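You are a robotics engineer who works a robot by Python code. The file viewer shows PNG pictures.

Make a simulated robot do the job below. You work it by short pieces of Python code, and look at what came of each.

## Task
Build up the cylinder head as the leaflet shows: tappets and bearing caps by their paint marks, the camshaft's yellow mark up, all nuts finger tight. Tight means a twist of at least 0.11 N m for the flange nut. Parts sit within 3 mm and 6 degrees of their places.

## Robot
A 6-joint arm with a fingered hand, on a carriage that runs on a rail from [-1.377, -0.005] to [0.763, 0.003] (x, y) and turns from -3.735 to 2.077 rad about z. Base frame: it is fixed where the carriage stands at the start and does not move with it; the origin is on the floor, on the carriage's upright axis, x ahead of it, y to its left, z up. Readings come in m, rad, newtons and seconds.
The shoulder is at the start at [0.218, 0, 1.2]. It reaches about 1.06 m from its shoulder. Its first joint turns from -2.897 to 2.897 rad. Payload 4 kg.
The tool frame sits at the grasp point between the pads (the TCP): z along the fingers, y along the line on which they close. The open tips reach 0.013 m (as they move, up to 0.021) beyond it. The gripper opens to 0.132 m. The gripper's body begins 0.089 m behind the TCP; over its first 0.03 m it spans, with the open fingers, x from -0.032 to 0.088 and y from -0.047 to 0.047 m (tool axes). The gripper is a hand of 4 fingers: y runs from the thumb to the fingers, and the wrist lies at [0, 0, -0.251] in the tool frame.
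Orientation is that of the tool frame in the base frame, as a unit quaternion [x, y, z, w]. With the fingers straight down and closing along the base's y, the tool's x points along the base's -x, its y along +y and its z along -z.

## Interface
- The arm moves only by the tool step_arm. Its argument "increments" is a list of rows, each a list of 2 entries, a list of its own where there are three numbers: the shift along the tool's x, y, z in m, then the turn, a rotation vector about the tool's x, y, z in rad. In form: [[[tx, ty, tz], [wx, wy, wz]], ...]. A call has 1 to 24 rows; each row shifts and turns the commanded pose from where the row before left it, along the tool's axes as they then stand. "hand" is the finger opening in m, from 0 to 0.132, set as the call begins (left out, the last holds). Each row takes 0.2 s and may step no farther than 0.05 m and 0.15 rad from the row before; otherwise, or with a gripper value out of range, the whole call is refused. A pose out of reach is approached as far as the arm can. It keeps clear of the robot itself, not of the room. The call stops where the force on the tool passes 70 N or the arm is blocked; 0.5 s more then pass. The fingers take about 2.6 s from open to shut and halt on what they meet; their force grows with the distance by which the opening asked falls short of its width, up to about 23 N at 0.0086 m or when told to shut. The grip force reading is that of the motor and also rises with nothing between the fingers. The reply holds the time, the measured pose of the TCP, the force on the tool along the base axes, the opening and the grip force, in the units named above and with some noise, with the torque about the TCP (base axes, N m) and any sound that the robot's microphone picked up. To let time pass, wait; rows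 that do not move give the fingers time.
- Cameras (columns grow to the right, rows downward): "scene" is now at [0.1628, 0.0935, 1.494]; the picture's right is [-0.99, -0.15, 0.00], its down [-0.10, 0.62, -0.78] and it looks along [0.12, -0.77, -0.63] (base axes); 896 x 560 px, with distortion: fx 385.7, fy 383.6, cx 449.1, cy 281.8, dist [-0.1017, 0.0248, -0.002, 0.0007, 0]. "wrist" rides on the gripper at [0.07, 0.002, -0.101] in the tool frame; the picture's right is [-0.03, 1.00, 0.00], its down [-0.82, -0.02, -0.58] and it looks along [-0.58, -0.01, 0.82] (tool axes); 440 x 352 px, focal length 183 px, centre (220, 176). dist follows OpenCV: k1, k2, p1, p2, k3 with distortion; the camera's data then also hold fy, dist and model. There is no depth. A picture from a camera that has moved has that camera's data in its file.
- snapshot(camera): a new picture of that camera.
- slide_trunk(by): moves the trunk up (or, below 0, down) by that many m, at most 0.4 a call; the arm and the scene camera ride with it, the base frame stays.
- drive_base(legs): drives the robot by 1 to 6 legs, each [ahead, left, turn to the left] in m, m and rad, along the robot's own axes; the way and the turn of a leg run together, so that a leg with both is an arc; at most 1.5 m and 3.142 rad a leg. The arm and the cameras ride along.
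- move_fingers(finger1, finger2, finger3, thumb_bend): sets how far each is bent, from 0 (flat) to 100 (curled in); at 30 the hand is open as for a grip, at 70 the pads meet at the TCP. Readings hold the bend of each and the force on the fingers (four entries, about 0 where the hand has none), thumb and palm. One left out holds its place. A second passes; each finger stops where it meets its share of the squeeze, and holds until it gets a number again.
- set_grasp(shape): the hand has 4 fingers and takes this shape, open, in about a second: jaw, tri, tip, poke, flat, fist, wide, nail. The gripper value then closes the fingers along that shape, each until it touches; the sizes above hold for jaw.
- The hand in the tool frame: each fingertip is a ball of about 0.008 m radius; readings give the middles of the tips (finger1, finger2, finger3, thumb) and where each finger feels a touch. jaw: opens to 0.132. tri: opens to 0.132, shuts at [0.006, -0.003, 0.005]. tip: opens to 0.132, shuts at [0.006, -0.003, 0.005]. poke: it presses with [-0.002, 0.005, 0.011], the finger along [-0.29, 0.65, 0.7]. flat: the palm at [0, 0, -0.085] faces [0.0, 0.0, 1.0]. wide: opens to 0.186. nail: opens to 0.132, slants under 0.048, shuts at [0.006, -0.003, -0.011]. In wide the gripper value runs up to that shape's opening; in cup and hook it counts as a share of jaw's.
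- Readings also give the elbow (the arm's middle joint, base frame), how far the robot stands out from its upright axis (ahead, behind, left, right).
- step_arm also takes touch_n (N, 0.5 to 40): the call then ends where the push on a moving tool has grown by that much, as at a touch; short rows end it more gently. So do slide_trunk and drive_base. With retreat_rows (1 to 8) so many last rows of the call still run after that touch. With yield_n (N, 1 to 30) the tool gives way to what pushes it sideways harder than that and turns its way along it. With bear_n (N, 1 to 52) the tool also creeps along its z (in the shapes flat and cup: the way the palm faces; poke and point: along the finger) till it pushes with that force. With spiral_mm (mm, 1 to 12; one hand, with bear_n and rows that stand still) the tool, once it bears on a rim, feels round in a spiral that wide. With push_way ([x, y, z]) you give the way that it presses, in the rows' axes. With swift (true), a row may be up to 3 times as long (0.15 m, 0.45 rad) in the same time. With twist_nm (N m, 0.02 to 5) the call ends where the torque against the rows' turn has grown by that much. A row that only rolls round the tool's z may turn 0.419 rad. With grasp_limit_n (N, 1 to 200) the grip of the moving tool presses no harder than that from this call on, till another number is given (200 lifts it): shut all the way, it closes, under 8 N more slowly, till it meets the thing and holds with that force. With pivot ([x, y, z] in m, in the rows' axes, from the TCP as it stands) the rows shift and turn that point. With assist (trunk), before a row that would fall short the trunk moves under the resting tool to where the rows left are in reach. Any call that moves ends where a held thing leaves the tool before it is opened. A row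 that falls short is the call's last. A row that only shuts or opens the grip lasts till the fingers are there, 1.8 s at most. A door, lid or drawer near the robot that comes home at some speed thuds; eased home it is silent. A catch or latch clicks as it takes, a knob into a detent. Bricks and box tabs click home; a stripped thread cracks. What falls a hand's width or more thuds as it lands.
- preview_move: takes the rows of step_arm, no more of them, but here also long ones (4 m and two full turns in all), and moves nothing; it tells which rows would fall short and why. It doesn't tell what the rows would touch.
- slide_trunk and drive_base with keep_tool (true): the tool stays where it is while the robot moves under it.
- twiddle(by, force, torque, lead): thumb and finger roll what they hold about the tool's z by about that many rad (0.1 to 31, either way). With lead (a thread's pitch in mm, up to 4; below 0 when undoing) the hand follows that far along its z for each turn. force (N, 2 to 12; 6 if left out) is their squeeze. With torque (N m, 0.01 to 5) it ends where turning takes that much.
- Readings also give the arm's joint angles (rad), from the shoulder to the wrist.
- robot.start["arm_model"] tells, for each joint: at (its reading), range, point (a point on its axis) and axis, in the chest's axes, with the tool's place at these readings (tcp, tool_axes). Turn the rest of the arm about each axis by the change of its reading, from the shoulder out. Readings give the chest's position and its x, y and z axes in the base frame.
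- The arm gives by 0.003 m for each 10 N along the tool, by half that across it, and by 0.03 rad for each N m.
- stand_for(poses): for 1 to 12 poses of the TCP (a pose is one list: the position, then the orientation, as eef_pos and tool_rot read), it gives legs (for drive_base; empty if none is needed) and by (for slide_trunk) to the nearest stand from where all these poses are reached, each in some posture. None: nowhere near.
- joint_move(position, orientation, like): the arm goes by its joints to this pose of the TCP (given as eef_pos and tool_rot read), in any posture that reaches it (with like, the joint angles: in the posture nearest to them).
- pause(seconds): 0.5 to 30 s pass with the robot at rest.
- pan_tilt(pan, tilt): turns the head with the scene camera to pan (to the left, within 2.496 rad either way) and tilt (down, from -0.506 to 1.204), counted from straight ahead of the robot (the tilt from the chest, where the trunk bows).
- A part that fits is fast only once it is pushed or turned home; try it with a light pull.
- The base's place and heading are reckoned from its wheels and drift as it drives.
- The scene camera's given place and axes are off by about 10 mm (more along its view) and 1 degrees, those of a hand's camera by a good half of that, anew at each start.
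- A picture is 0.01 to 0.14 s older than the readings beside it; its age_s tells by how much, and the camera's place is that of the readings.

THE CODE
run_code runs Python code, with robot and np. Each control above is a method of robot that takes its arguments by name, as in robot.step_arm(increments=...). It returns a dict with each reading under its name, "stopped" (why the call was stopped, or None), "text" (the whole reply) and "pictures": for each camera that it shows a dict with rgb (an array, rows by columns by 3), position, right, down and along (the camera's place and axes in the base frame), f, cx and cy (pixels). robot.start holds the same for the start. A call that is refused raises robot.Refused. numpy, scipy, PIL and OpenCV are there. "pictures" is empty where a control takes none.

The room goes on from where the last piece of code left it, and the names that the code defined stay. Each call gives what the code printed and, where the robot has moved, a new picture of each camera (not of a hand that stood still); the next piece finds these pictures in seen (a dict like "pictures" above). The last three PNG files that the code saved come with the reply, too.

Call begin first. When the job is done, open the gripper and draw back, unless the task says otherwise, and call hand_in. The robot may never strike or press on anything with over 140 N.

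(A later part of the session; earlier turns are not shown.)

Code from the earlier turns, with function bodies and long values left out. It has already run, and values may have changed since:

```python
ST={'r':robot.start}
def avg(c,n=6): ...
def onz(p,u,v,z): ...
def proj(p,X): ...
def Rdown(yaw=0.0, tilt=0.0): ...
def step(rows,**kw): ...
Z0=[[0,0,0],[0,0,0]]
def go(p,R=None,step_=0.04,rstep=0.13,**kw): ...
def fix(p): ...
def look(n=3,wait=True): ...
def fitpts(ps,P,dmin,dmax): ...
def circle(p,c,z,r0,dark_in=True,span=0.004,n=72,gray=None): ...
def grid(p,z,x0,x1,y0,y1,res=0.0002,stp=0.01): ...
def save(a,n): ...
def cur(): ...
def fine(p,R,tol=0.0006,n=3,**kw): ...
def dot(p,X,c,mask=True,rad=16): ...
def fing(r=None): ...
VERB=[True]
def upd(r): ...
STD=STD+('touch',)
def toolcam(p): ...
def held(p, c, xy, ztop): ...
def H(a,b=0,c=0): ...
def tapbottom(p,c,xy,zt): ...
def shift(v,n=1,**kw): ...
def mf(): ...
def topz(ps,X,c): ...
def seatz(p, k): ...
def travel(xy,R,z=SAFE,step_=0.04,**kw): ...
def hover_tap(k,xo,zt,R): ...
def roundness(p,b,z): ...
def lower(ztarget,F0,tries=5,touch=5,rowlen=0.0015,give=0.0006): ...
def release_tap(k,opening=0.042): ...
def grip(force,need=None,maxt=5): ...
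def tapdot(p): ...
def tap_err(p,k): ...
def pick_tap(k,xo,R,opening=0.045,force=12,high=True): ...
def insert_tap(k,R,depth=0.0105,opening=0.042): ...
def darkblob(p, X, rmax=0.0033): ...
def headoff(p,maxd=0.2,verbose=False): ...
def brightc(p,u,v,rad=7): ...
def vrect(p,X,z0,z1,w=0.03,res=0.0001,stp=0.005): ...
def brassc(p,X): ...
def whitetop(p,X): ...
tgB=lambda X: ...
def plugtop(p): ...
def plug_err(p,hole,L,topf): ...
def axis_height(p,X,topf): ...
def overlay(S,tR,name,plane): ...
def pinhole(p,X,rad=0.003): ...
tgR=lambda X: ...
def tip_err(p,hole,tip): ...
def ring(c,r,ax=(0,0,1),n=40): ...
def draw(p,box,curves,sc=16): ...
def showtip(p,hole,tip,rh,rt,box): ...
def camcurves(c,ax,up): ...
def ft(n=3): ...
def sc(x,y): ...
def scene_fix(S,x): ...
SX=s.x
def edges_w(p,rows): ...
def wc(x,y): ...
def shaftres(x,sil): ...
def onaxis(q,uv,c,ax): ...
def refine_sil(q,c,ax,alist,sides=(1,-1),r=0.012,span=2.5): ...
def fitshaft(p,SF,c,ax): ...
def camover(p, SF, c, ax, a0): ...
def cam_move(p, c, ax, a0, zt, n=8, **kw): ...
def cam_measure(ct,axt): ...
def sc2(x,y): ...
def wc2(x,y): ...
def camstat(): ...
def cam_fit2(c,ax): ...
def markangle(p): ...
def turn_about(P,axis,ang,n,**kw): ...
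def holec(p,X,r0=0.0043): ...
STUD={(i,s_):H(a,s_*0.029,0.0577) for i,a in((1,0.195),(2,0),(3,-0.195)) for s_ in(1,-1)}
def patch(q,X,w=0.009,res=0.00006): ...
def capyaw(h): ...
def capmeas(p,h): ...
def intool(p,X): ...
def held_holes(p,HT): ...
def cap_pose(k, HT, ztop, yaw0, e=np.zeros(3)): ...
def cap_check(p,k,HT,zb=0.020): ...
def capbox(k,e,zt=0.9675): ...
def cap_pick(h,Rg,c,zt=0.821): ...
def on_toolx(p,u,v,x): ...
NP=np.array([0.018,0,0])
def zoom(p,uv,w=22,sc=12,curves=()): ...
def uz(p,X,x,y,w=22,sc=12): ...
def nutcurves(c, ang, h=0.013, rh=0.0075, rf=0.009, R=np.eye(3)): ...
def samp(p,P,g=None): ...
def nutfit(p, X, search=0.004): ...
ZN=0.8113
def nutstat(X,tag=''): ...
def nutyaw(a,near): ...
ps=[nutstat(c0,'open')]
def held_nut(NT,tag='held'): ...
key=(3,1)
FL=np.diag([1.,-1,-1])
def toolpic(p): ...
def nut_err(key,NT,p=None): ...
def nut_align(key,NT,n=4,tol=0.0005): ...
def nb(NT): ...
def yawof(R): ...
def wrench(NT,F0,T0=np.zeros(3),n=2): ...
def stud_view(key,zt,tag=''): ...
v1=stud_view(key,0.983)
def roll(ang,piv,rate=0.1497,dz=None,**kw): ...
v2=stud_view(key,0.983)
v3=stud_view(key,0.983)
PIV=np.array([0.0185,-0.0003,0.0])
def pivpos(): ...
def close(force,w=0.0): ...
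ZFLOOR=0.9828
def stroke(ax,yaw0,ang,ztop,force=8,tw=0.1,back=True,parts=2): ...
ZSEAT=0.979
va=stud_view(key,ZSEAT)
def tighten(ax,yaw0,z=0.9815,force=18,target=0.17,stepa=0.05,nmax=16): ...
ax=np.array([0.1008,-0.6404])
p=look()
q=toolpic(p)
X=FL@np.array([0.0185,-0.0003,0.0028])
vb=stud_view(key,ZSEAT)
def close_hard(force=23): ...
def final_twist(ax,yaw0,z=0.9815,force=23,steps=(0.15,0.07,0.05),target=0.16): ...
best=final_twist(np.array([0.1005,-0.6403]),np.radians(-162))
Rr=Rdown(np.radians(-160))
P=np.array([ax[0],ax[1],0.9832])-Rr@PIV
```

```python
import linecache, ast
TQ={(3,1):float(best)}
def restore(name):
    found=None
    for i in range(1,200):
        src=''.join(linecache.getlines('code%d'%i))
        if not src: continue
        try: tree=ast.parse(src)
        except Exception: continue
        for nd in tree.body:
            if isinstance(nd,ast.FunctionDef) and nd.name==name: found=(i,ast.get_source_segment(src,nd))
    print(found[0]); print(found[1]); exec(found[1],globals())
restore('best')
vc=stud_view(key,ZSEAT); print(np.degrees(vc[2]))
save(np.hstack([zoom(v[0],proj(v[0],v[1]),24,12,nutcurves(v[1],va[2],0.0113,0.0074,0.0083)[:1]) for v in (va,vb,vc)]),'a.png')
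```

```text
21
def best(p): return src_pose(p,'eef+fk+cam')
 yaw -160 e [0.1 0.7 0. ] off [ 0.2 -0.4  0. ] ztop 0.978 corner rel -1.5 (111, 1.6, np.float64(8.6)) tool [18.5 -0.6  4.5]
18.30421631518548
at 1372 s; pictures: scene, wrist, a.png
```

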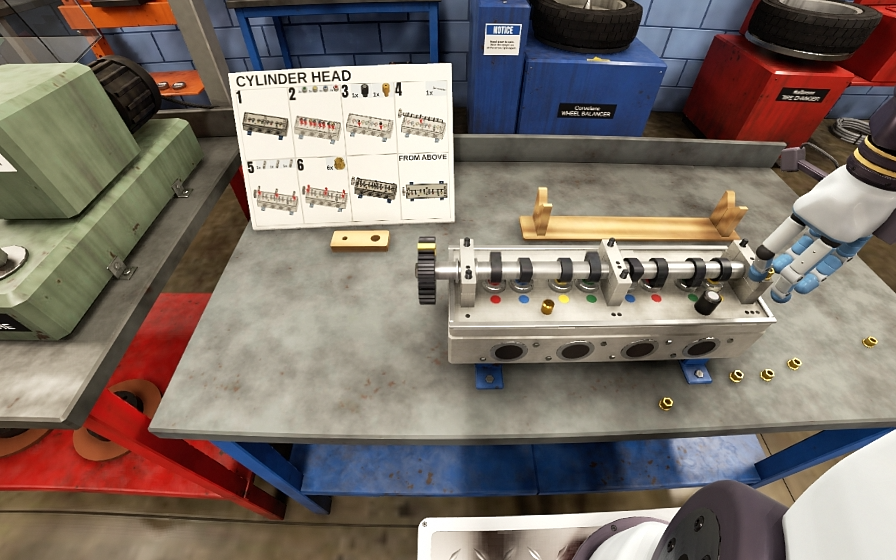

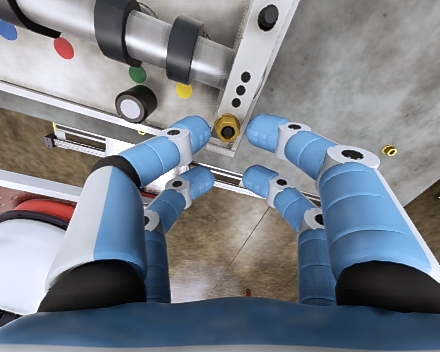

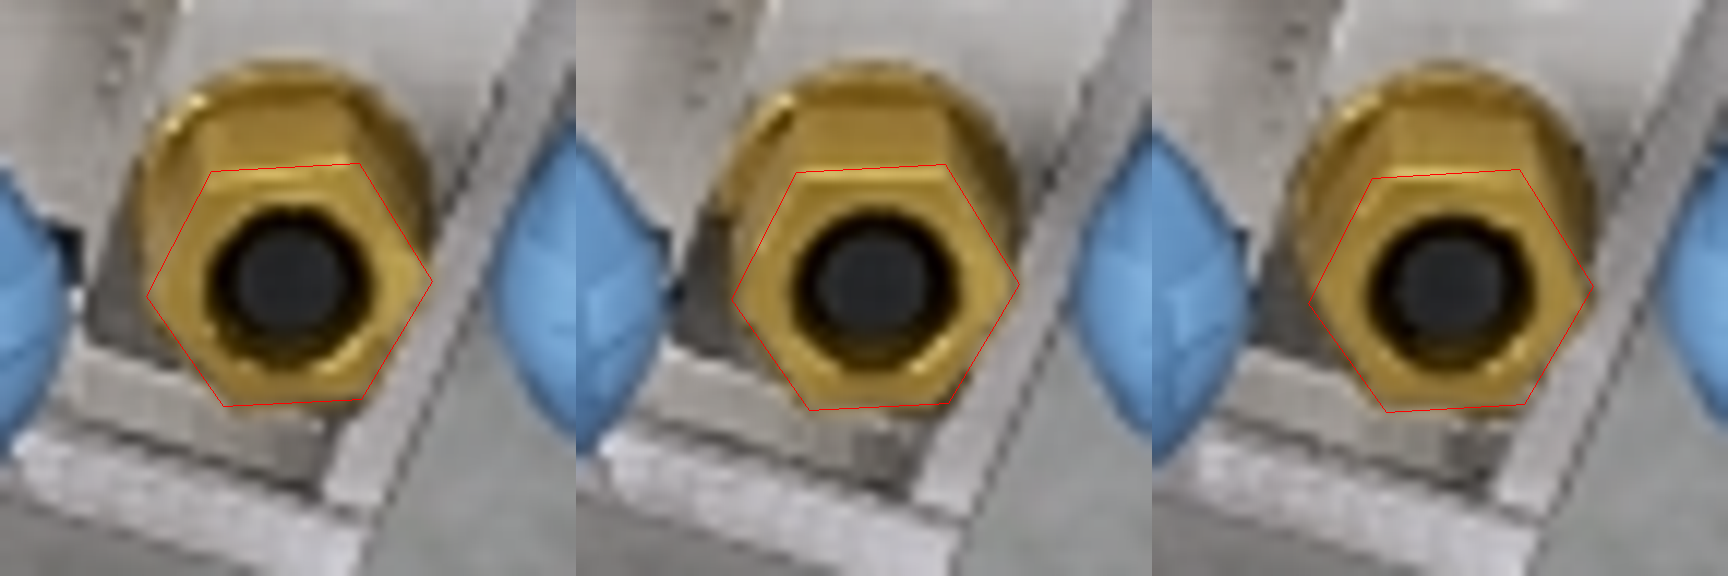

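```python
shift([0,0,0.04],4,touch_n=6); step([Z0],hand=0.06)
NUT={'B':np.array([-0.2022,-0.6323,ZN])}
go([0.02,-0.60,1.02],Rdown(-np.pi)); 
S=scene_fix(avg('scene',3),SX)
for k,uv in {'F':(667,402),'E':(738,375),'D':(769,373),'C':(796,362)}.items(): NUT[k]=onz(S,*uv,ZN)
print(NUT)
go([-0.03,-0.58,0.87],Rdown(-np.pi/2-0.3),step_=0.03); p=look()
for k in 'CDE':
    c,a,s=nutfit(p,NUT[k],0.008); print(k,c,np.degrees(a),s)
save(grid(p,0.80,-0.09,0.13,-0.68,-0.52,0.0002,0.01),'a.png')
# finger model vs gear
def fingerpts(yn,yi):
    P=[]
    for x,y0 in ((0.018,yn),(-0.018,yi)):
        for s in (1,-1):
            K=np.array([[x,s*(y0+0.0027),0.0048],[x,s*(y0+0.0165),-0.011],[x,s*(0.036+0.55*y0),-0.042],[x,s*0.035,-0.089]])
            for a,b in zip(K[:-1],K[1:]): P+=[a+(b-a)*u for u in np.linspace(0,1,8)]
    return np.array(P)
def gearclear(key,yaw,z,yn,yi):
    R=Rdown(yaw); t=np.array([*STUD[key][:2],z])-R@PIV; W=t+fingerpts(yn,yi)@R.T
    dx=np.maximum(0,np.maximum(0.5305-W[:,0],W[:,0]-0.553)); dr=np.maximum(0,np.hypot(W[:,1]+0.6677,W[:,2]-0.948)-0.045)
    return (np.hypot(dx,dr).min()-0.0097)*1000
for k_ in ((1,1),(1,-1)):
    print(k_)
    for yw in range(40,-241,-10): print('  ',yw,[round(gearclear(k_,np.radians(yw),z,a,b),1) for z,a,b in ((0.9828,0.013,0.007),(0.9828,0.0185,0.0185),(0.991,0.0185,0.0185))],end=';')
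    print()
```

```text
{'B': array([-0.2022, -0.6323,  0.8113]), 'F': array([ 0.2034, -0.5373,  0.8113]), 'E': array([ 0.0739, -0.5759,  0.8113]), 'D': array([ 0.0205, -0.5773,  0.8113]), 'C': array([-0.037 , -0.5947,  0.8113])}
C [-0.0375 -0.5956  0.8113] 26.3208139544008 (165, 14.1, np.float64(8.6))
D [ 0.0205 -0.5777  0.8113] 3.150904192333602 (166, 13.2, np.float64(8.7))
E [ 0.0825 -0.5771  0.8113] 34.28416380619284 (31, 0.9, 0)
(1, 1)
   40 [np.float64(-8.7), np.float64(-9.7), np.float64(-9.7)];   30 [np.float64(-7.7), np.float64(-9.7), np.float64(-9.7)];   20 [np.float64(-4.6), np.float64(-9.7), np.float64(-8.1)];   10 [np.float64(-0.3), np.float64(-9.0), np.float64(-4.6)];   0 [np.float64(3.7), np.float64(-4.9), np.float64(0.1)];   -10 [np.float64(2.7), np.float64(-1.8), np.float64(3.5)];   -20 [np.float64(3.1), np.float64(-1.9), np.float64(3.2)];   -30 [np.float64(4.6), np.float64(0.1), np.float64(4.2)];   -40 [np.float64(7.2), np.float64(3.4), np.float64(6.4)];   -50 [np.float64(10.9), np.float64(7.7), np.float64(10.1)];   -60 [np.float64(15.3), np.float64(12.8), np.float64(14.7)];   -70 [np.float64(20.3), np.float64(18.6), np.float64(20.0)];   -80 [np.float64(25.5), np.float64(24.6), np.float64(25.5)];   -90 [np.float64(30.7), np.float64(30.7), np.float64(30.7)];   -100 [np.float64(28.9), np.float64(29.2), np.float64(31.0)];   -110 [np.float64(26.2), np.float64(25.7), np.float64(27.5)];   -120 [np.float64(23.3), np.float64(22.1), np.float64(24.0)];   -130 [np.float64(20.1), np.float64(18.4), np.float64(20.6)];   -140 [np.float64(16.7), np.float64(14.6), np.float64(17.3)];   -150 [np.float64(13.2), np.float64(10.7), np.float64(14.0)];   -160 [np.float64(9.9), np.float64(6.9), np.float64(10.8)];   -170 [np.float64(6.9), np.float64(3.5), np.float64(8.0)];   -180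 [np.float64(4.5), np.float64(0.7), np.float64(5.6)];   -190 [np.float64(3.3), np.float64(-1.2), np.float64(4.1)];   -200 [np.float64(3.4), np.float64(-1.5), np.float64(3.6)];   -210 [np.float64(4.8), np.float64(0.2), np.float64(4.3)];   -220 [np.float64(5.7), np.float64(-2.0), np.float64(3.1)];   -230 [np.float64(0.3), np.float64(-7.6), np.float64(-2.0)];   -240 [np.float64(-4.9), np.float64(-9.7), np.float64(-6.7)];
(1, -1)
   40 [np.float64(5.4), np.float64(-2.0), np.float64(3.0)];   30 [np.float64(4.1), np.float64(-0.6), np.float64(3.7)];   20 [np.float64(2.7), np.float64(-2.2), np.float64(3.1)];   10 [np.float64(2.6), np.float64(-1.6), np.float64(3.6)];   0 [np.float64(4.0), np.float64(0.2), np.float64(5.2)];   -10 [np.float64(6.5), np.float64(3.1), np.float64(7.5)];   -20 [np.float64(9.5), np.float64(6.5), np.float64(10.5)];   -30 [np.float64(12.9), np.float64(10.3), np.float64(13.7)];   -40 [np.float64(16.4), np.float64(14.2), np.float64(17.0)];   -50 [np.float64(19.8), np.float64(18.1), np.float64(20.4)];   -60 [np.float64(23.1), np.float64(21.8), np.float64(23.9)];   -70 [np.float64(26.0), np.float64(25.5), np.float64(27.5)];   -80 [np.float64(28.7), np.float64(29.2), np.float64(31.0)];   -90 [np.float64(30.4), np.float64(30.4), np.float64(30.4)];   -100 [np.float64(25.4), np.float64(24.4), np.float64(25.4)];   -110 [np.float64(20.2), np.float64(18.5), np.float64(20.0)];   -120 [np.float64(15.4), np.float64(12.9), np.float64(14.7)];   -130 [np.float64(11.0), np.float64(7.8), np.float64(10.2)];   -140 [np.float64(7.5), np.float64(3.7), np.float64(6.6)];   -150 [np.float64(5.0), np.float64(0.4), np.float64(4.5)];   -160 [np.float64(3.5), np.float64(-1.6), np.float64(3.5)];   -170 [np.float64(3.1), np.float64(-1.5), np.float64(3.8)];   -180 [np.float64(4.1), np.float64(-4.6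), np.float64(0.3)];   -190 [np.float64(0.0), np.float64(-8.9), np.float64(-4.3)];   -200 [np.float64(-4.3), np.float64(-9.7), np.float64(-7.7)];   -210 [np.float64(-7.6), np.float64(-9.7), np.float64(-9.7)];   -220 [np.float64(-8.7), np.float64(-9.7), np.float64(-9.7)];   -230 [np.float64(-9.1), np.float64(-9.7), np.float64(-9.7)];   -240 [np.float64(-9.3), np.float64(-9.7), np.float64(-6.7)];
at 1379 s; pictures: scene, wrist, a.png
```

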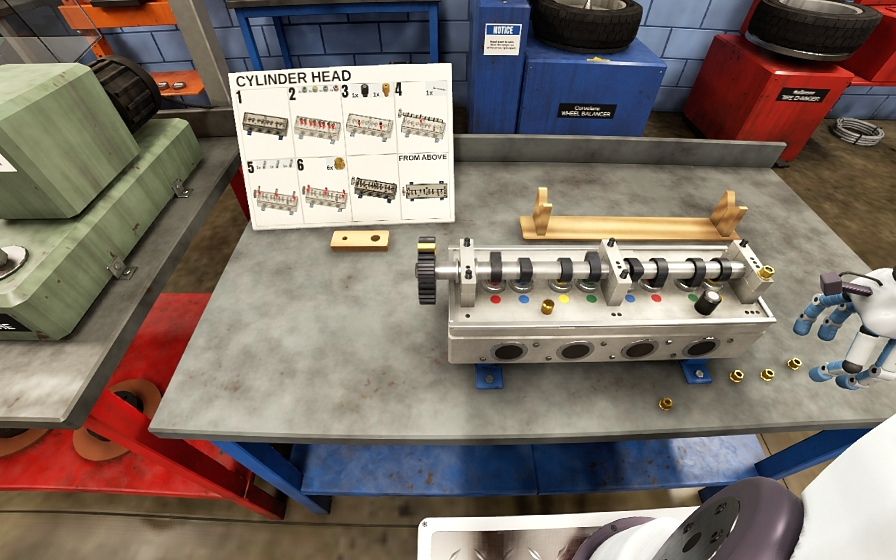

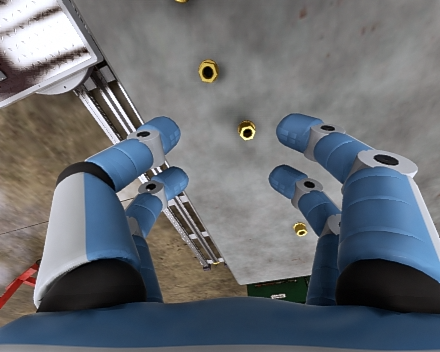

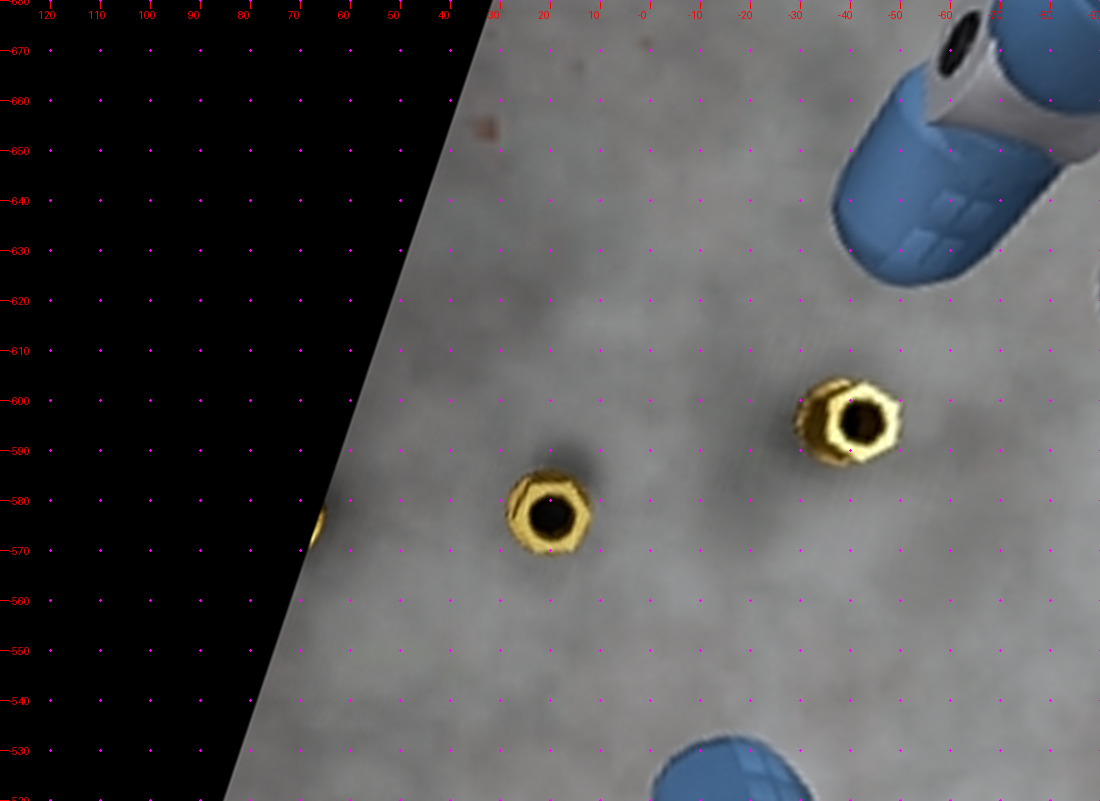

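```python
def hexang(p,c):
    rgb=p['rgb'].astype(np.float32); ch=[rgb[...,i] for i in range(3)]
    angs=np.radians(np.arange(0,60,1.)); ts=np.linspace(-0.0032,0.0032,9); sc=[]
    for a in angs:
        n=a+np.pi/6+np.arange(6)*np.pi/3; N=np.stack([np.cos(n),np.sin(n),0*n],1); T=np.stack([-np.sin(n),np.cos(n),0*n],1)
        b=c+T[:,None]*ts[None,:,None]; s=0
        for g in ch:
            pr=np.array([samp(p,b+N[:,None]*r,g).mean(1) for r in np.arange(0.0054,0.0075,0.0003)])
            s=s+np.diff(pr,axis=0)**2
        sc.append(np.sqrt(s.sum(0)).sum())
    sc=np.array(sc); z=np.sum(sc*np.exp(6j*angs)); return (np.angle(z)/6)%(np.pi/3),abs(z)/sc.sum()*2
for v in (v1,v2,v3,va,vb,vc):
    a,s=hexang(v[0],v[1]); print(round((np.degrees(a-yawof(v[0]['R']))+30)%60-30,1),round(s,3))
def pick_nut(X,near,px=0.0183,z=0.8147):
    # starts hovering over the nut, hand open
    p=look(); c,a,s=nutfit(p,X,0.005); print('seen',c,round(np.degrees(a),1),s); assert s[0]>100 and s[1]>5
    yw=nutyaw(a,near); Rg=Rdown(yw); off=np.array([px,0,0]); P=c-Rg@off; P[2]=0.829
    go(P,Rg,step_=0.01,touch_n=6); fine(P,Rg,n=2,touch_n=6)
    p=look(); c,a,s=nutfit(p,c,0.002); yw=nutyaw(a,yw); Rg=Rdown(yw); P=c-Rg@off; P[2]=0.817; F0=mf()
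    r=go(P,Rg,step_=0.004,touch_n=5); assert not r['stopped']
    P[2]=z; fine(P,Rg,tol=0.0004,n=2,touch_n=4)
    for i in range(3):
        p,c,a=nutstat(c,'open'); e=intool(p,c)-off
        if abs(e[0])<0.0009 and abs(e[1])<0.001 and e[2]<0.0043: break
        shift(p['R']@np.array([e[0],e[1],max(0,e[2]-0.0035)]),touch_n=4)
    print(mf()-F0)
    step([Z0]*2,hand=0.0,grasp_limit_n=6); mf(); mf(); step([Z0],hand=0.0,grasp_limit_n=8); mf()
    p,c,a=nutstat(c,'shut'); NT=intool(p,c)
    shift([0,0,0.008],2); p2=look(); q=toolpic(p2); c2,a2,s=nutfit(q,FL@NT,0.002); print('lifted',(FL@c2*1000).round(1),s,ST['r']['finger forces'])
    save(np.hstack([zoom(qq,proj(qq,FL@NT),26,12,nutcurves(FL@NT,np.pi/2,0.0113,0.0074,0.0083)) for qq in (toolpic(p),q)]),'a.png')
    return NT
X=NUT['B']; Rg=Rdown(-np.pi/2); P=X-Rg@NP; P[2]=0.87; go(P,Rg,hand=0.026); P[2]=0.835; go(P,Rg,step_=0.012)
NT=pick_nut(X,-np.pi/2)
```

```text
3.4 0.35
6.1 0.251
2.5 0.292
3.6 0.222
-0.4 0.298
-3.0 0.272
seen [-0.2025 -0.6327  0.8113] 32.0 (164, 20.6, np.float64(8.7))
open nut [18.3 -0.1  3.5] rel 29.9 162 ff [1.2, 0.4, 0.5, 0.1, 0.0] gf 0.0 w 0.0261 tips [[18.5, 21.2, 4.7], [18.3, -21.1, 5.4]]
[-0.1   0.06  2.32]
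shut nut [18.6  0.1  2.8] rel 28.9 147 ff [7.6, 0.0, 0.0, 0.0, 7.5] gf 8.1 w 0.0054 tips [[18.0, 11.4, 4.9], [19.2, -12.5, 4.9]]
lifted [18.6  0.1  2.8] (120, 18.7, np.float64(8.9)) [7.4, 0.0, 0.0, 0.0, 7.5, 0.1]
at 1395 s; pictures: scene, wrist, a.png
```

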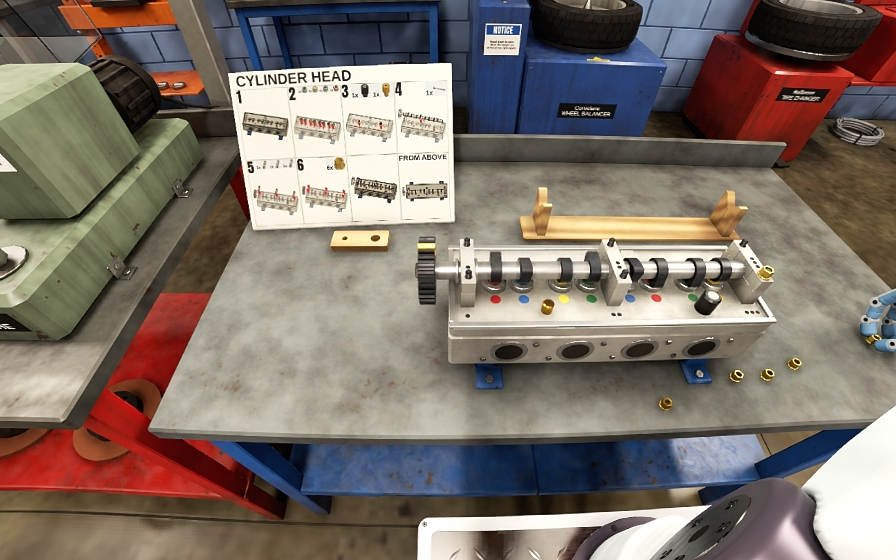

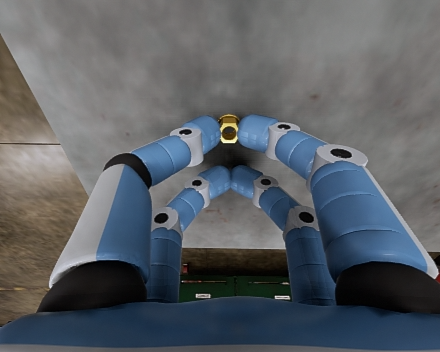

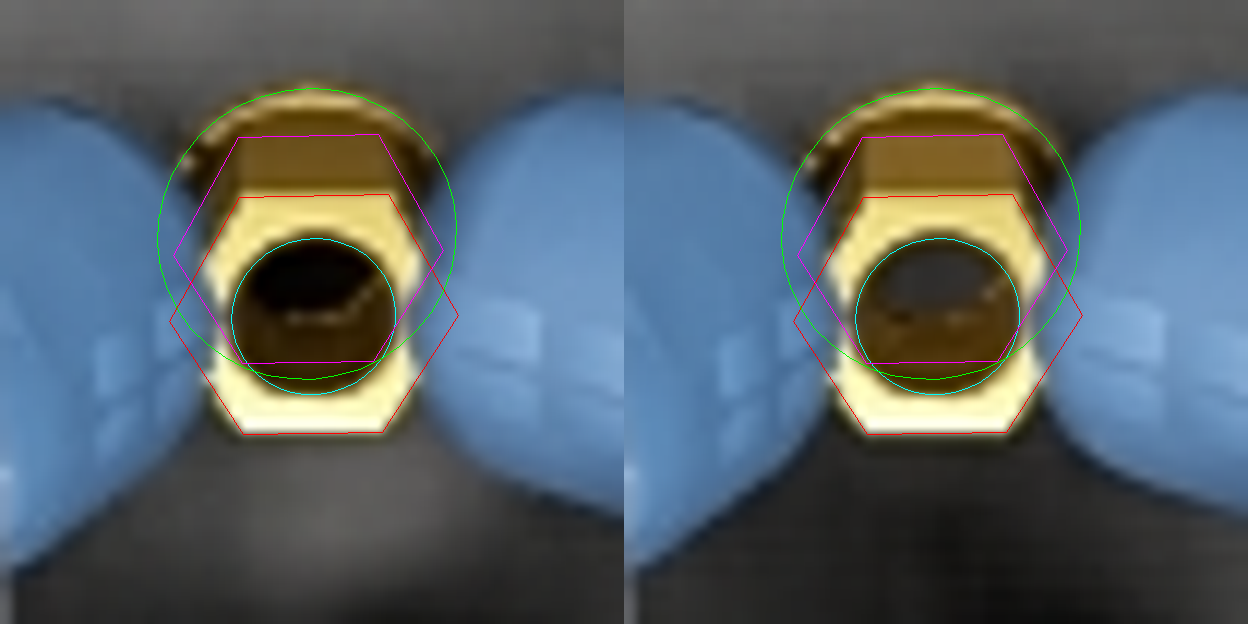

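```python
def flange_r(p,NT):
    q=toolpic(p); c=FL@(NT+[0,0,0.0108]); rgb=q['rgb'].astype(np.float32); sat=(rgb[...,0]-rgb[...,2])/(rgb[...,0]+rgb[...,2]+20)
    rr=np.arange(0.005,0.0125,0.0001); out=[]
    for a in np.radians([-20,-10,0,10,20]):
        s=samp(q,c+rr[:,None]*np.array([np.cos(a),np.sin(a),0]),sat); lo=np.median(s[-12:]); hi=np.median(s[:15]); th=(lo+hi)/2
        i=np.nonzero(s>th)[0].max(); out.append(rr[i])
    return np.median(out)*1000
for pp,cc,aa in ps: print('first nut',round(flange_r(pp,intool(pp,cc)),2))
p=look(); print('now',flange_r(p,NT))
t,R=cur(); go([t[0],t[1],0.8149],R,step_=0.004,touch_n=4); print(cur()[0])
step([Z0]*2,hand=0.022); p,c,a=nutstat(NUT['B'],'open'); print(flange_r(p,intool(p,c)))
step([Z0]*2,hand=0.0,grasp_limit_n=6); mf(); mf(); p,c,a=nutstat(c,'6'); print(flange_r(p,intool(p,c)))
step([Z0],hand=0.0,grasp_limit_n=8); mf(); p,c,a=nutstat(c,'shut'); NT=intool(p,c); print(flange_r(p,NT))
shift([0,0,0.008],2); p2=look(); print(flange_r(p2,NT))
save(np.hstack([zoom(qq,proj(qq,FL@NT),26,12,nutcurves(FL@NT,np.pi/2,0.0113,0.0074,0.0083)) for qq in (toolpic(p),toolpic(p2))]),'a.png')
```

```text
first nut 8.3
first nut 8.5
first nut 8.5
first nut 8.5
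first nut 8.5
now 8.400000000000007
[-0.22   -0.6336  0.8154]
open nut [18.5  0.2  4.3] rel 29.9 163 ff [0.0, 0.1, 0.0, 0.0, 0.0] gf 0.1 w 0.0234 tips [[18.0, 18.5, 5.7], [18.3, -18.9, 4.8]]
8.30000000000001
6 nut [18.6 -0.5  3.5] rel 29.4 146 ff [5.8, 0.0, 0.0, 0.0, 5.8] gf 5.7 w 0.0056 tips [[17.9, 12.4, 4.9], [18.1, -13.0, 5.4]]
8.100000000000009
shut nut [18.5 -0.5  3.4] rel 29.5 140 ff [7.4, 0.1, 0.0, 0.0, 7.4] gf 8.0 w 0.0061 tips [[17.9, 12.4, 4.9], [19.3, -12.2, 4.4]]
8.100000000000009
8.30000000000001
at 1406 s; pictures: scene, wrist, a.png
```

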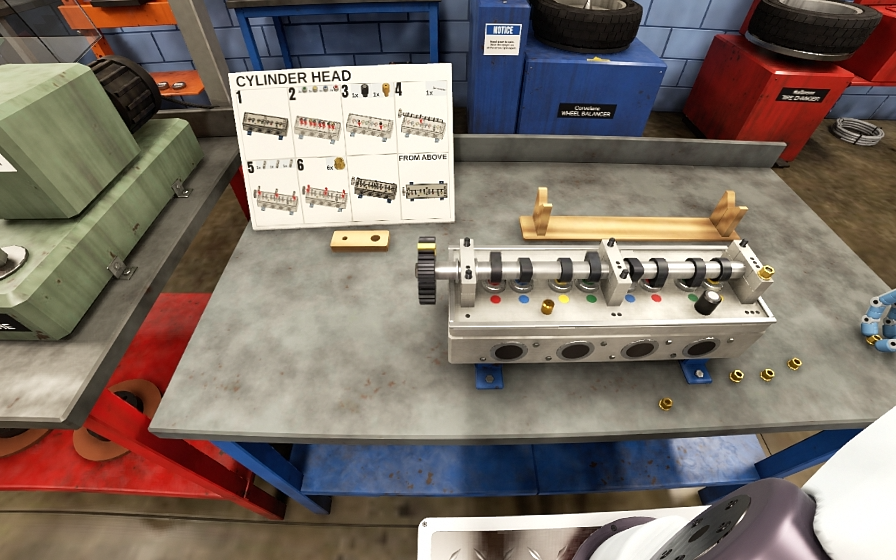

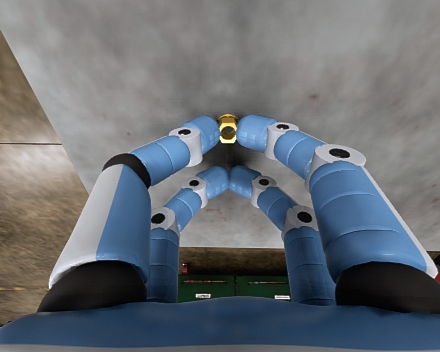

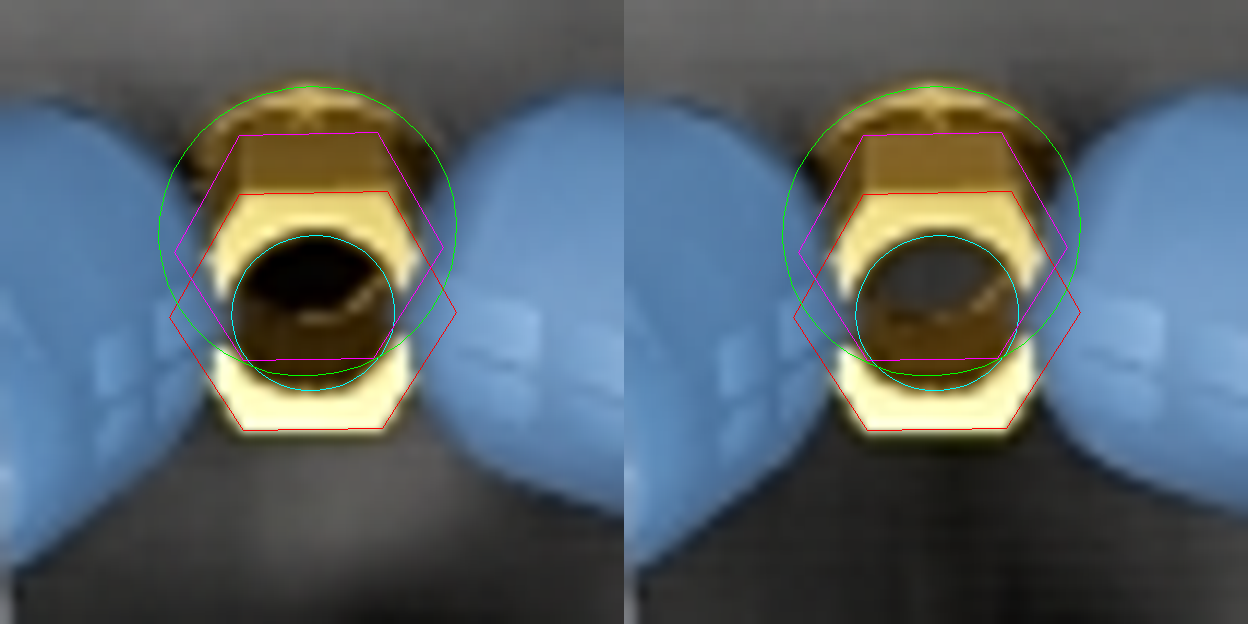

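```python
def goyaw(P,yaw0,step_=0.03):
    # move with the yaw taken the way that the wrist joint allows
    t,R=cur(); q=ST['r']['joint angles']; y=yawof(R); yq=-1.565-q[0]-q[6]; y+=np.round((yq-y)/(2*np.pi))*2*np.pi
    n=max(1,int(np.ceil(abs(yaw0-y)/2.0)))
    for i in range(1,n+1): r=go(t+(np.array(P)-t)*i/n,Rdown(y+(yaw0-y)*i/n),step_=step_)
    return r
def place_nut(key,NT,yaw0):
    t,R=cur(); zs=1.025; go([t[0],t[1],zs],R,step_=0.025)
    Rs=Rdown(yaw0); P=STUD[key]-Rs@NT; P[2]=zs; goyaw(P,yaw0); P[2]=0.998; go(P,Rs,step_=0.008,touch_n=6); fine(P,Rs,n=2)
    p,err=nut_align(key,NT); print(' flange',flange_r(p,NT),ST['r']['finger forces'])
    q=toolpic(p); im0=zoom(q,proj(q,FL@NT),26,12,nutcurves(FL@NT,np.pi/2,0.0113,0.0074,0.0083))
    F0=ft(3)[0]; ST['F0']=F0
    shift([0,0,0.979-nb(NT)[2]],2,touch_n=3); p,err=nut_align(key,NT,n=3,tol=0.0007)
    for i in range(14):
        f=mf()-F0; b=nb(NT); print('  ',b.round(4),f.round(1))
        if f[2]>1.2 or b[2]<0.970: break
        lat=np.linalg.norm(f[:2]); s=f[:2]/lat*0.0005 if lat>1.2 else np.zeros(2)
        if lat>4: shift([*s,0])
        else: shift([*s,-0.001])
    p=look(); q=toolpic(p); print(' flange',flange_r(p,NT))
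    save(np.hstack([im0,zoom(q,proj(q,FL@NT),26,12,nutcurves(FL@NT,np.pi/2,0.0113,0.0074,0.0083))]),'a.png')
    return nb(NT)
key=(3,-1); b=place_nut(key,NT,np.radians(5))
```

```text
e [ 0.2  0.1 -0. ] stud-nutbottom [-0.2  0.3 -5.3]
 flange 9.300000000000011 [7.6, 0.0, 0.1, 0.0, 7.7, 0.0]
  e [ 0.3  0.  -0. ] stud-nutbottom [-0.1  0.5 -0.6]
   [ 0.1013 -0.699   0.9786] [-0.  -0.2 -0.1]
   [ 0.1013 -0.6985  0.9773] [ 0.1 -0.   0.2]
   [ 0.1013 -0.6985  0.9773] [ 0.  -0.1  0.3]
   [ 0.1007 -0.6989  0.9764] [-0.1  0.2  0.6]
   [ 0.1005 -0.6983  0.9759] [ 0.4  0.2 -0.1]
   [ 0.1006 -0.699   0.9748] [ 0.  -0.3 -0.2]
   [ 0.1009 -0.6983  0.973 ] [-0.2 -0.2 -0.2]
   [ 0.1007 -0.6981  0.9723] [-0.  -0.4  1.9]
 flange 8.60000000000001
at 1427 s; pictures: scene, wrist, a.png
```

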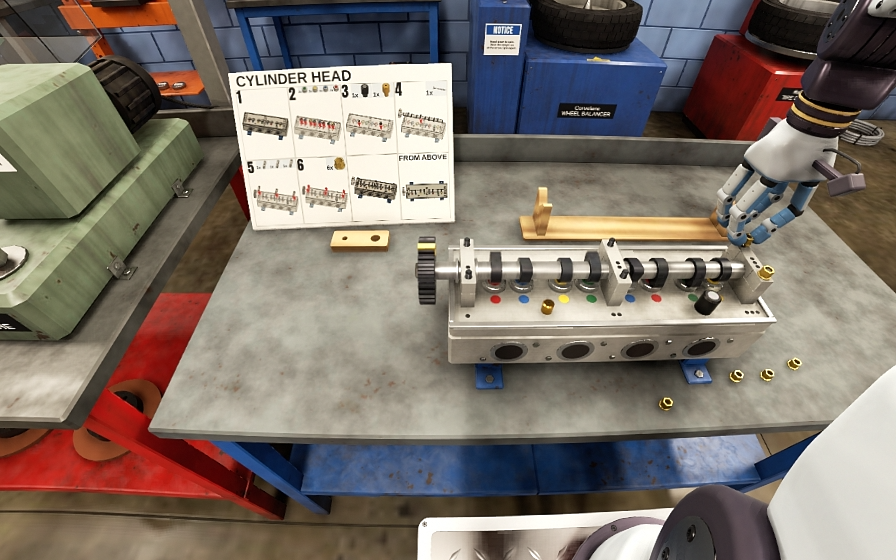

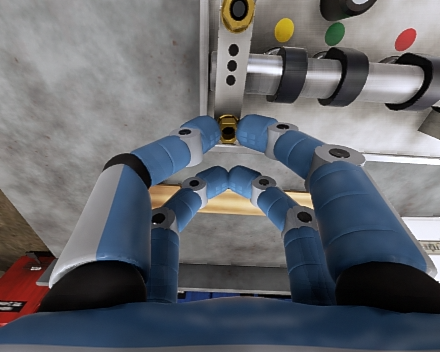

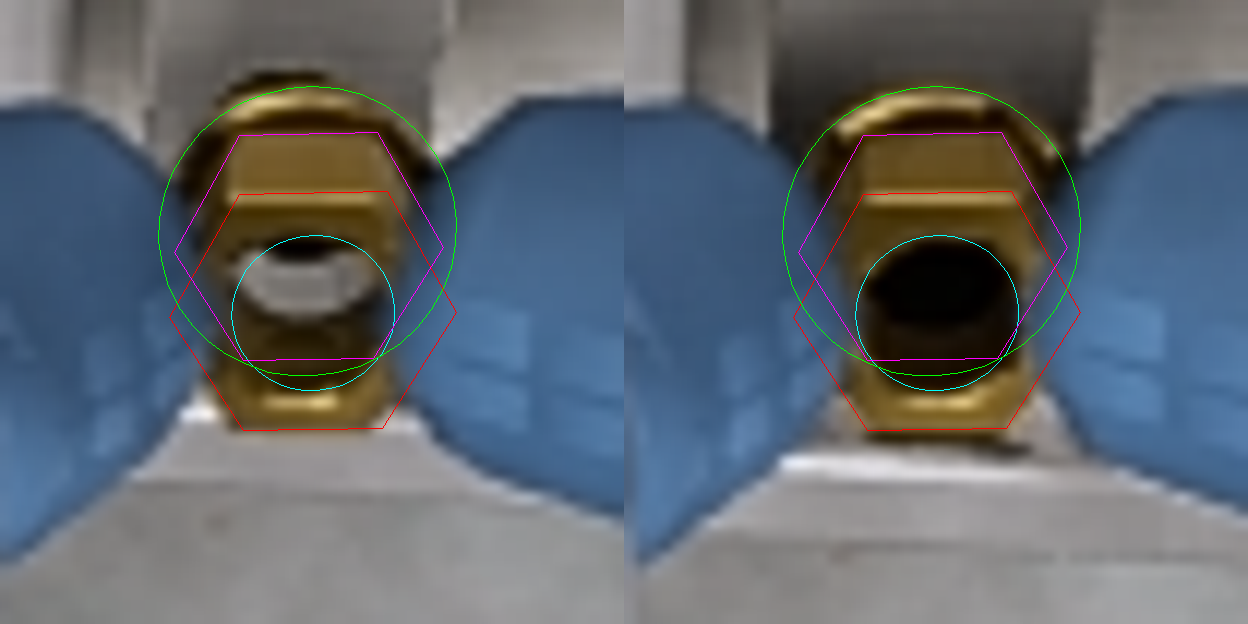

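```python
PITCH=0.00115
def sounds(r):
    for l in r['text'].split('\n'):
        h=l.split(':')[0]
        if h not in STD and not h.startswith('stopped in row'): print('  >>',r['time'],l)
def view2(key,zt,tag=''):
    p=look(3); e=headoff(p,0.25); e=np.zeros(3) if e is None else e
    X=STUD[key]+e; X[2]=zt; c,a,s=nutfit(p,X,0.002); a,sa=hexang(p,c)
    yaw=yawof(p['R']); rel=(np.degrees(a-yaw)+30)%60-30
    print(tag,'view yaw',round(np.degrees(yaw)),'off',((c-X)*1000)[:2].round(1),'rel',round(rel,1),round(sa,2),s[0],'tool',(intool(p,c)*1000).round(1))
    return p,c,a,rel,sa
def turn_part(ang,dz,F0,piv,tw=0.07):
    done=0; tz=0
    for j in range(4):
        y0=yawof(cur()[1]); rem=ang-done; VERB[0]=False; r=roll(rem,piv,dz=dz*rem/ang,twist_nm=tw); VERB[0]=True; sounds(r)
        f,tz=wrench(piv,F0,n=3 if r['stopped'] else 1); done+=(y0-yawof(cur()[1])+0.5)%(2*np.pi)-0.5
        if tz>0.05 and not r['stopped']: f,tz=wrench(piv,F0,n=4)
        if r['stopped']: print('   twist stop at',round(np.degrees(done)),f.round(1),round(tz,3))
        if tz>0.05 or np.abs(f).max()>7: return done,f,tz,True
        if ang-done<0.03: break
    return done,f,tz,False
def run_down(key,yaw0,ang,NT=None,lift=0.008,nmax=20,tot=0.0,wopen=0.021,force=9):
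    ax=STUD[key][:2]+np.array([0,0.0002]); seated=False; yw=yaw0
    for k in range(nmax):
        ztop=max(0.979,0.9838-PITCH*tot/2/np.pi); zz=max(ztop+0.003,ZFLOOR); dzt=min(PITCH*ang/2/np.pi,zz-ZFLOOR)
        if NT is not None and k==0: piv=NT; F0=ST['F0']
        else:
            piv=PIV; Rr=Rdown(yw); fine(np.array([*ax,zz])-Rr@PIV,Rr,tol=0.0007,n=2,touch_n=6)
            p,c,a,rel,sa=view2(key,ztop)
            if abs(rel)>10 and sa>0.15 and tot>np.radians(1200): print('slipped'); seated=True; break
            e=intool(p,c)-PIV; e[2]=0; e[0]*=0.5
            if np.abs(e).max()>0.0008: shift(p['R']@e)
            F0=ft(1)[0]; close(force)
        parts=max(1,int(round(ang/np.radians(120)))); done=0; msg=''
        for i in range(parts):
            d,f,tz,stp=turn_part(ang/parts,dzt/parts,F0,piv); done+=d; msg+=' | %s %.3f z%.4f'%(f.round(1),tz,cur()[0][2])
            if stp: seated=True; break
        tot+=done; print(k,'total',round(np.degrees(tot)),msg)
        step([Z0]*2,hand=wopen)
        if seated: break
        if lift: shift([0,0,lift],2)
        roll(-done,PIV,dz=0)
    return tot,seated
tot,seated=run_down(key,np.radians(5),np.radians(240),NT,nmax=8)
print(np.degrees(tot),seated); v=view2(key,0.979)
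save(zoom(v[0],proj(v[0],v[1]),30,13,nutcurves(v[1],v[2],0.0113,0.0074,0.0083)),'a.png')
```

```text
0 total 240  | [ 0.4 -0.7 -0.1] 0.009 z0.9877 | [1.8 0.2 0.2] 0.013 z0.9868
 view yaw 5 off [ 0.1 -0.9] rel 4.0 0.32 96 tool [18.4  0.2  2.8]
1 total 480  | [0.5 0.2 0. ] 0.033 z0.9846 | [ 2.8 -1.7 -0. ] -0.055 z0.9856
 view yaw 5 off [ 0.  -0.6] rel 3.7 0.36 96 tool [19.  -0.6  2.7]
2 total 720  | [-1.2 -0.2 -0. ] 0.042 z0.9848 | [ 1.6  2.  -0.4] -0.009 z0.9853
 view yaw 5 off [ 0.2 -0.6] rel 6.9 0.34 94 tool [18.7 -0.8  3.2]
3 total 960  | [ 0.7 -1.7  0. ] 0.003 z0.9854 | [-1.1  1.  -0.2] 0.016 z0.9850
 view yaw 5 off [-0.1 -0.6] rel 5.1 0.33 95 tool [18.4 -1.2  3.7]
4 total 1199  | [ 0.3 -0.5  0.2] 0.047 z0.9837 | [ 1.6 -1.5  0.4] 0.018 z0.9842
 view yaw 5 off [ 0.  -0.8] rel 5.9 0.33 96 tool [17.8 -0.7  2.9]
5 total 1439  | [ 1.1 -3.9  0.5] -0.042 z0.9827 | [-1.2  1.9  0.4] 0.042 z0.9823
 view yaw 5 off [-0.  -0.6] rel 9.7 0.26 96 tool [18.  -2.1  4.1]
   twist stop at 108 [-0.2  0.6 -0. ] 0.064
6 total 1547  | [-0.2  0.6 -0. ] 0.064 z0.9832
1547.1685541800605 True
 view yaw -104 off [ 0.  -1.3] rel 12.9 0.22 164 tool [18.4 -1.1  4.2]
at 1560 s; pictures: scene, wrist, a.png
```

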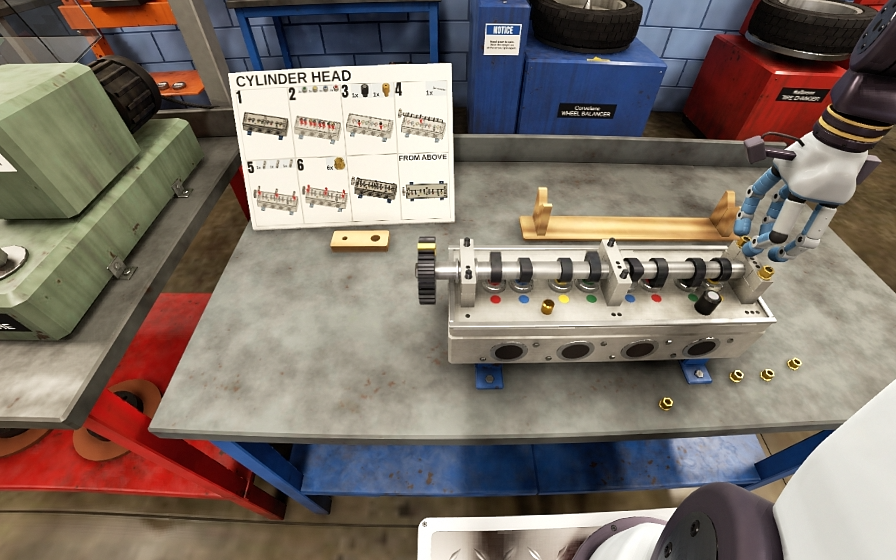

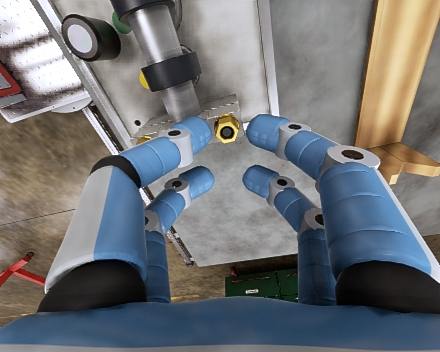

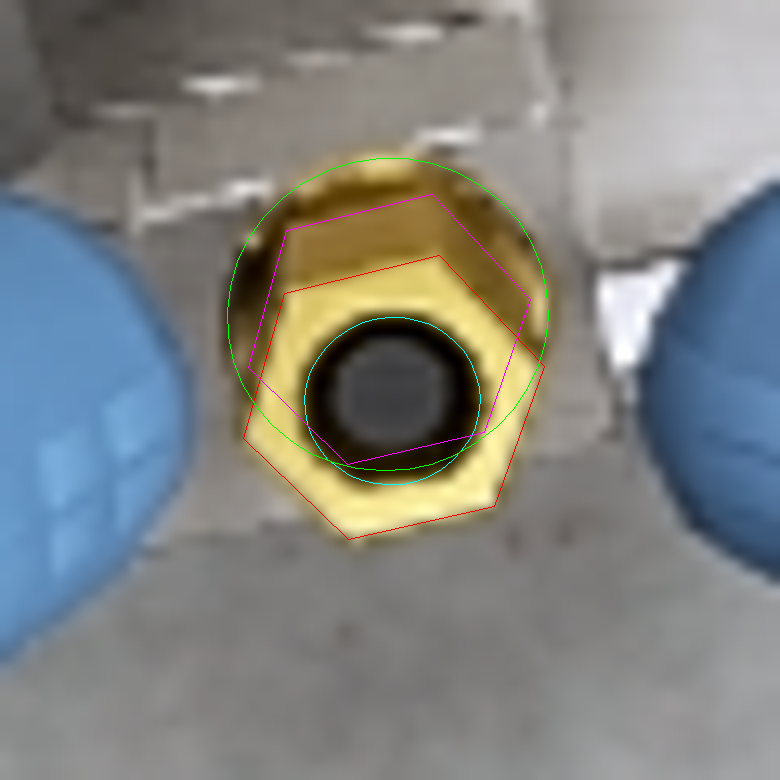

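```python
def unwrapped_yaw():
    q=ST['r']['joint angles']; y=yawof(cur()[1]); yq=-1.565-q[0]-q[6]; return y+np.round((yq-y)/(2*np.pi))*2*np.pi
def finish(key,pref,z=0.9815,rounds=4,wopen=0.021,target=0.155):
    ax=STUD[key][:2]+np.array([0,0.0002]); log=[]
    p,c,a,rel,sa=view2(key,0.979)
    for k in range(rounds):
        yw=nutyaw(a,pref); d=unwrapped_yaw()-yw
        if abs(d)>0.6: shift([0,0,0.008],2)
        if abs(d)>0.01: roll(d,PIV,dz=0)
        Rr=Rdown(yw); fine(np.array([*ax,0.9835])-Rr@PIV,Rr,tol=0.0007,n=2,touch_n=6)
        p,c,a0,rel,sa=view2(key,0.979); yw=nutyaw(a0,yw); Rr=Rdown(yw)
        fine(np.array([*ax,z])-Rr@PIV,Rr,tol=0.0006,n=2,touch_n=5)
        for i in range(2):
            p,c,a_,rel,sa=view2(key,0.979); e=intool(p,c)-PIV; e[2]=0; e[0]*=0.6
            if np.abs(e).max()<0.0006: break
            shift(p['R']@e)
        F0=ft(3)[0]; close_hard(23); f,tz=wrench(PIV,F0,n=2); print(' grip',pivpos().round(4),f.round(1),round(tz,3),ST['r']['finger forces'])
        y0=yawof(cur()[1]); top=0
        for s in (0.149,0.07,0.05,0.05,0.05):
            r=roll(s,PIV,dz=0); sounds(r); f,tz=wrench(PIV,F0,n=8); dd=(y0-yawof(cur()[1])+0.5)%(2*np.pi)-0.5; top=max(top,tz)
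            print('  %.1f'%np.degrees(dd),f.round(1),'held %.3f'%tz,ST['r']['finger forces'][:5])
            if tz>target or np.abs(f).max()>4.5 or tz<top-0.04: break
        step([Z0]*2,hand=wopen); mf()
        p,c,a,rel,sa=view2(key,0.979); turned=(np.degrees(a0-a)+20)%60-20; print(' nut turned',round(turned,1),'top',round(top,3)); log.append(top)
        if top>target or (top>0.14 and k>0): break
    TQ[key]=max(log); return p,c,a
p,c,a=finish(key,np.radians(8)); print(TQ)
save(zoom(p,proj(p,c),30,13,nutcurves(c,a,0.0113,0.0074,0.0083)),'a.png')
```

```text
view yaw -104 off [ 0.  -1.2] rel 13.1 0.22 164 tool [18.4 -1.1  4.2]
 view yaw 29 off [ 0.3 -0.6] rel 3.8 0.14 100 tool [18.6 -1.9  4.2]
 view yaw 33 off [ 0.1 -0.8] rel -0.1 0.27 103 tool [17.9  0.1  2.8]
 grip [ 0.0999 -0.6988  0.9823] [-0.2  0.3 -0.1] -0.061 [19.4, 0.0, 0.0, 0.0, 19.5, 0.0]
  8.3 [0.6 1.7 0.1] held 0.060 [20.9, 0.0, 0.1, 0.1, 19.4]
  11.7 [ 0.5  1.7 -0.2] held 0.084 [21.3, 0.0, 0.0, 0.0, 20.6]
  15.1 [ 0.2  0.2 -0. ] held 0.125 [21.1, 0.0, 0.1, 0.0, 21.0]
  17.8 [ 1.5 -0.1  0. ] held 0.123 [21.7, 0.0, 0.0, 0.0, 20.6]
  20.5 [ 0.4  0.3 -0. ] held 0.136 [21.6, 0.0, 0.0, 0.1, 21.3]
 view yaw 12 off [ 0.3 -0.4] rel 12.1 0.28 99 tool [18.3  0.3  3.5]
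 nut turned 8.9 top 0.136
 view yaw 24 off [ 0.3 -0.3] rel 2.5 0.14 109 tool [19.6 -1.   4.7]
 view yaw 27 off [ 0.3 -0.4] rel -1.8 0.16 103 tool [18.4  0.2  2.9]
 grip [ 0.0997 -0.699   0.9819] [-0.4 -0.6  0.2] -0.051 [21.1, 0.0, 0.0, 0.0, 21.8, 0.1]
  8.2 [ 0.1  2.  -0.2] held 0.060 [23.4, 0.0, 0.1, 0.0, 21.2]
  11.9 [-0.1  2.1 -0.3] held 0.111 [24.2, 0.1, 0.1, 0.1, 22.8]
  14.9 [-1.4 -0.1 -0.1] held 0.090 [21.8, 0.1, 0.0, 0.0, 23.2]
  17.6 [ 0.5 -0.1 -0.1] held 0.127 [23.6, 0.0, 0.0, 0.1, 23.0]
  20.8 [ 0.5  0.  -0.3] held 0.151 [24.2, 0.0, 0.0, 0.1, 23.7]
 view yaw 6 off [ 0.2 -0.5] rel 15.1 0.32 97 tool [18.5  0.4  2.5]
 nut turned 6.1 top 0.151
{(3, 1): 0.17675246252921198, (3, -1): np.float64(0.1505308714460839)}
at 1637 s; pictures: scene, wrist, a.png
```

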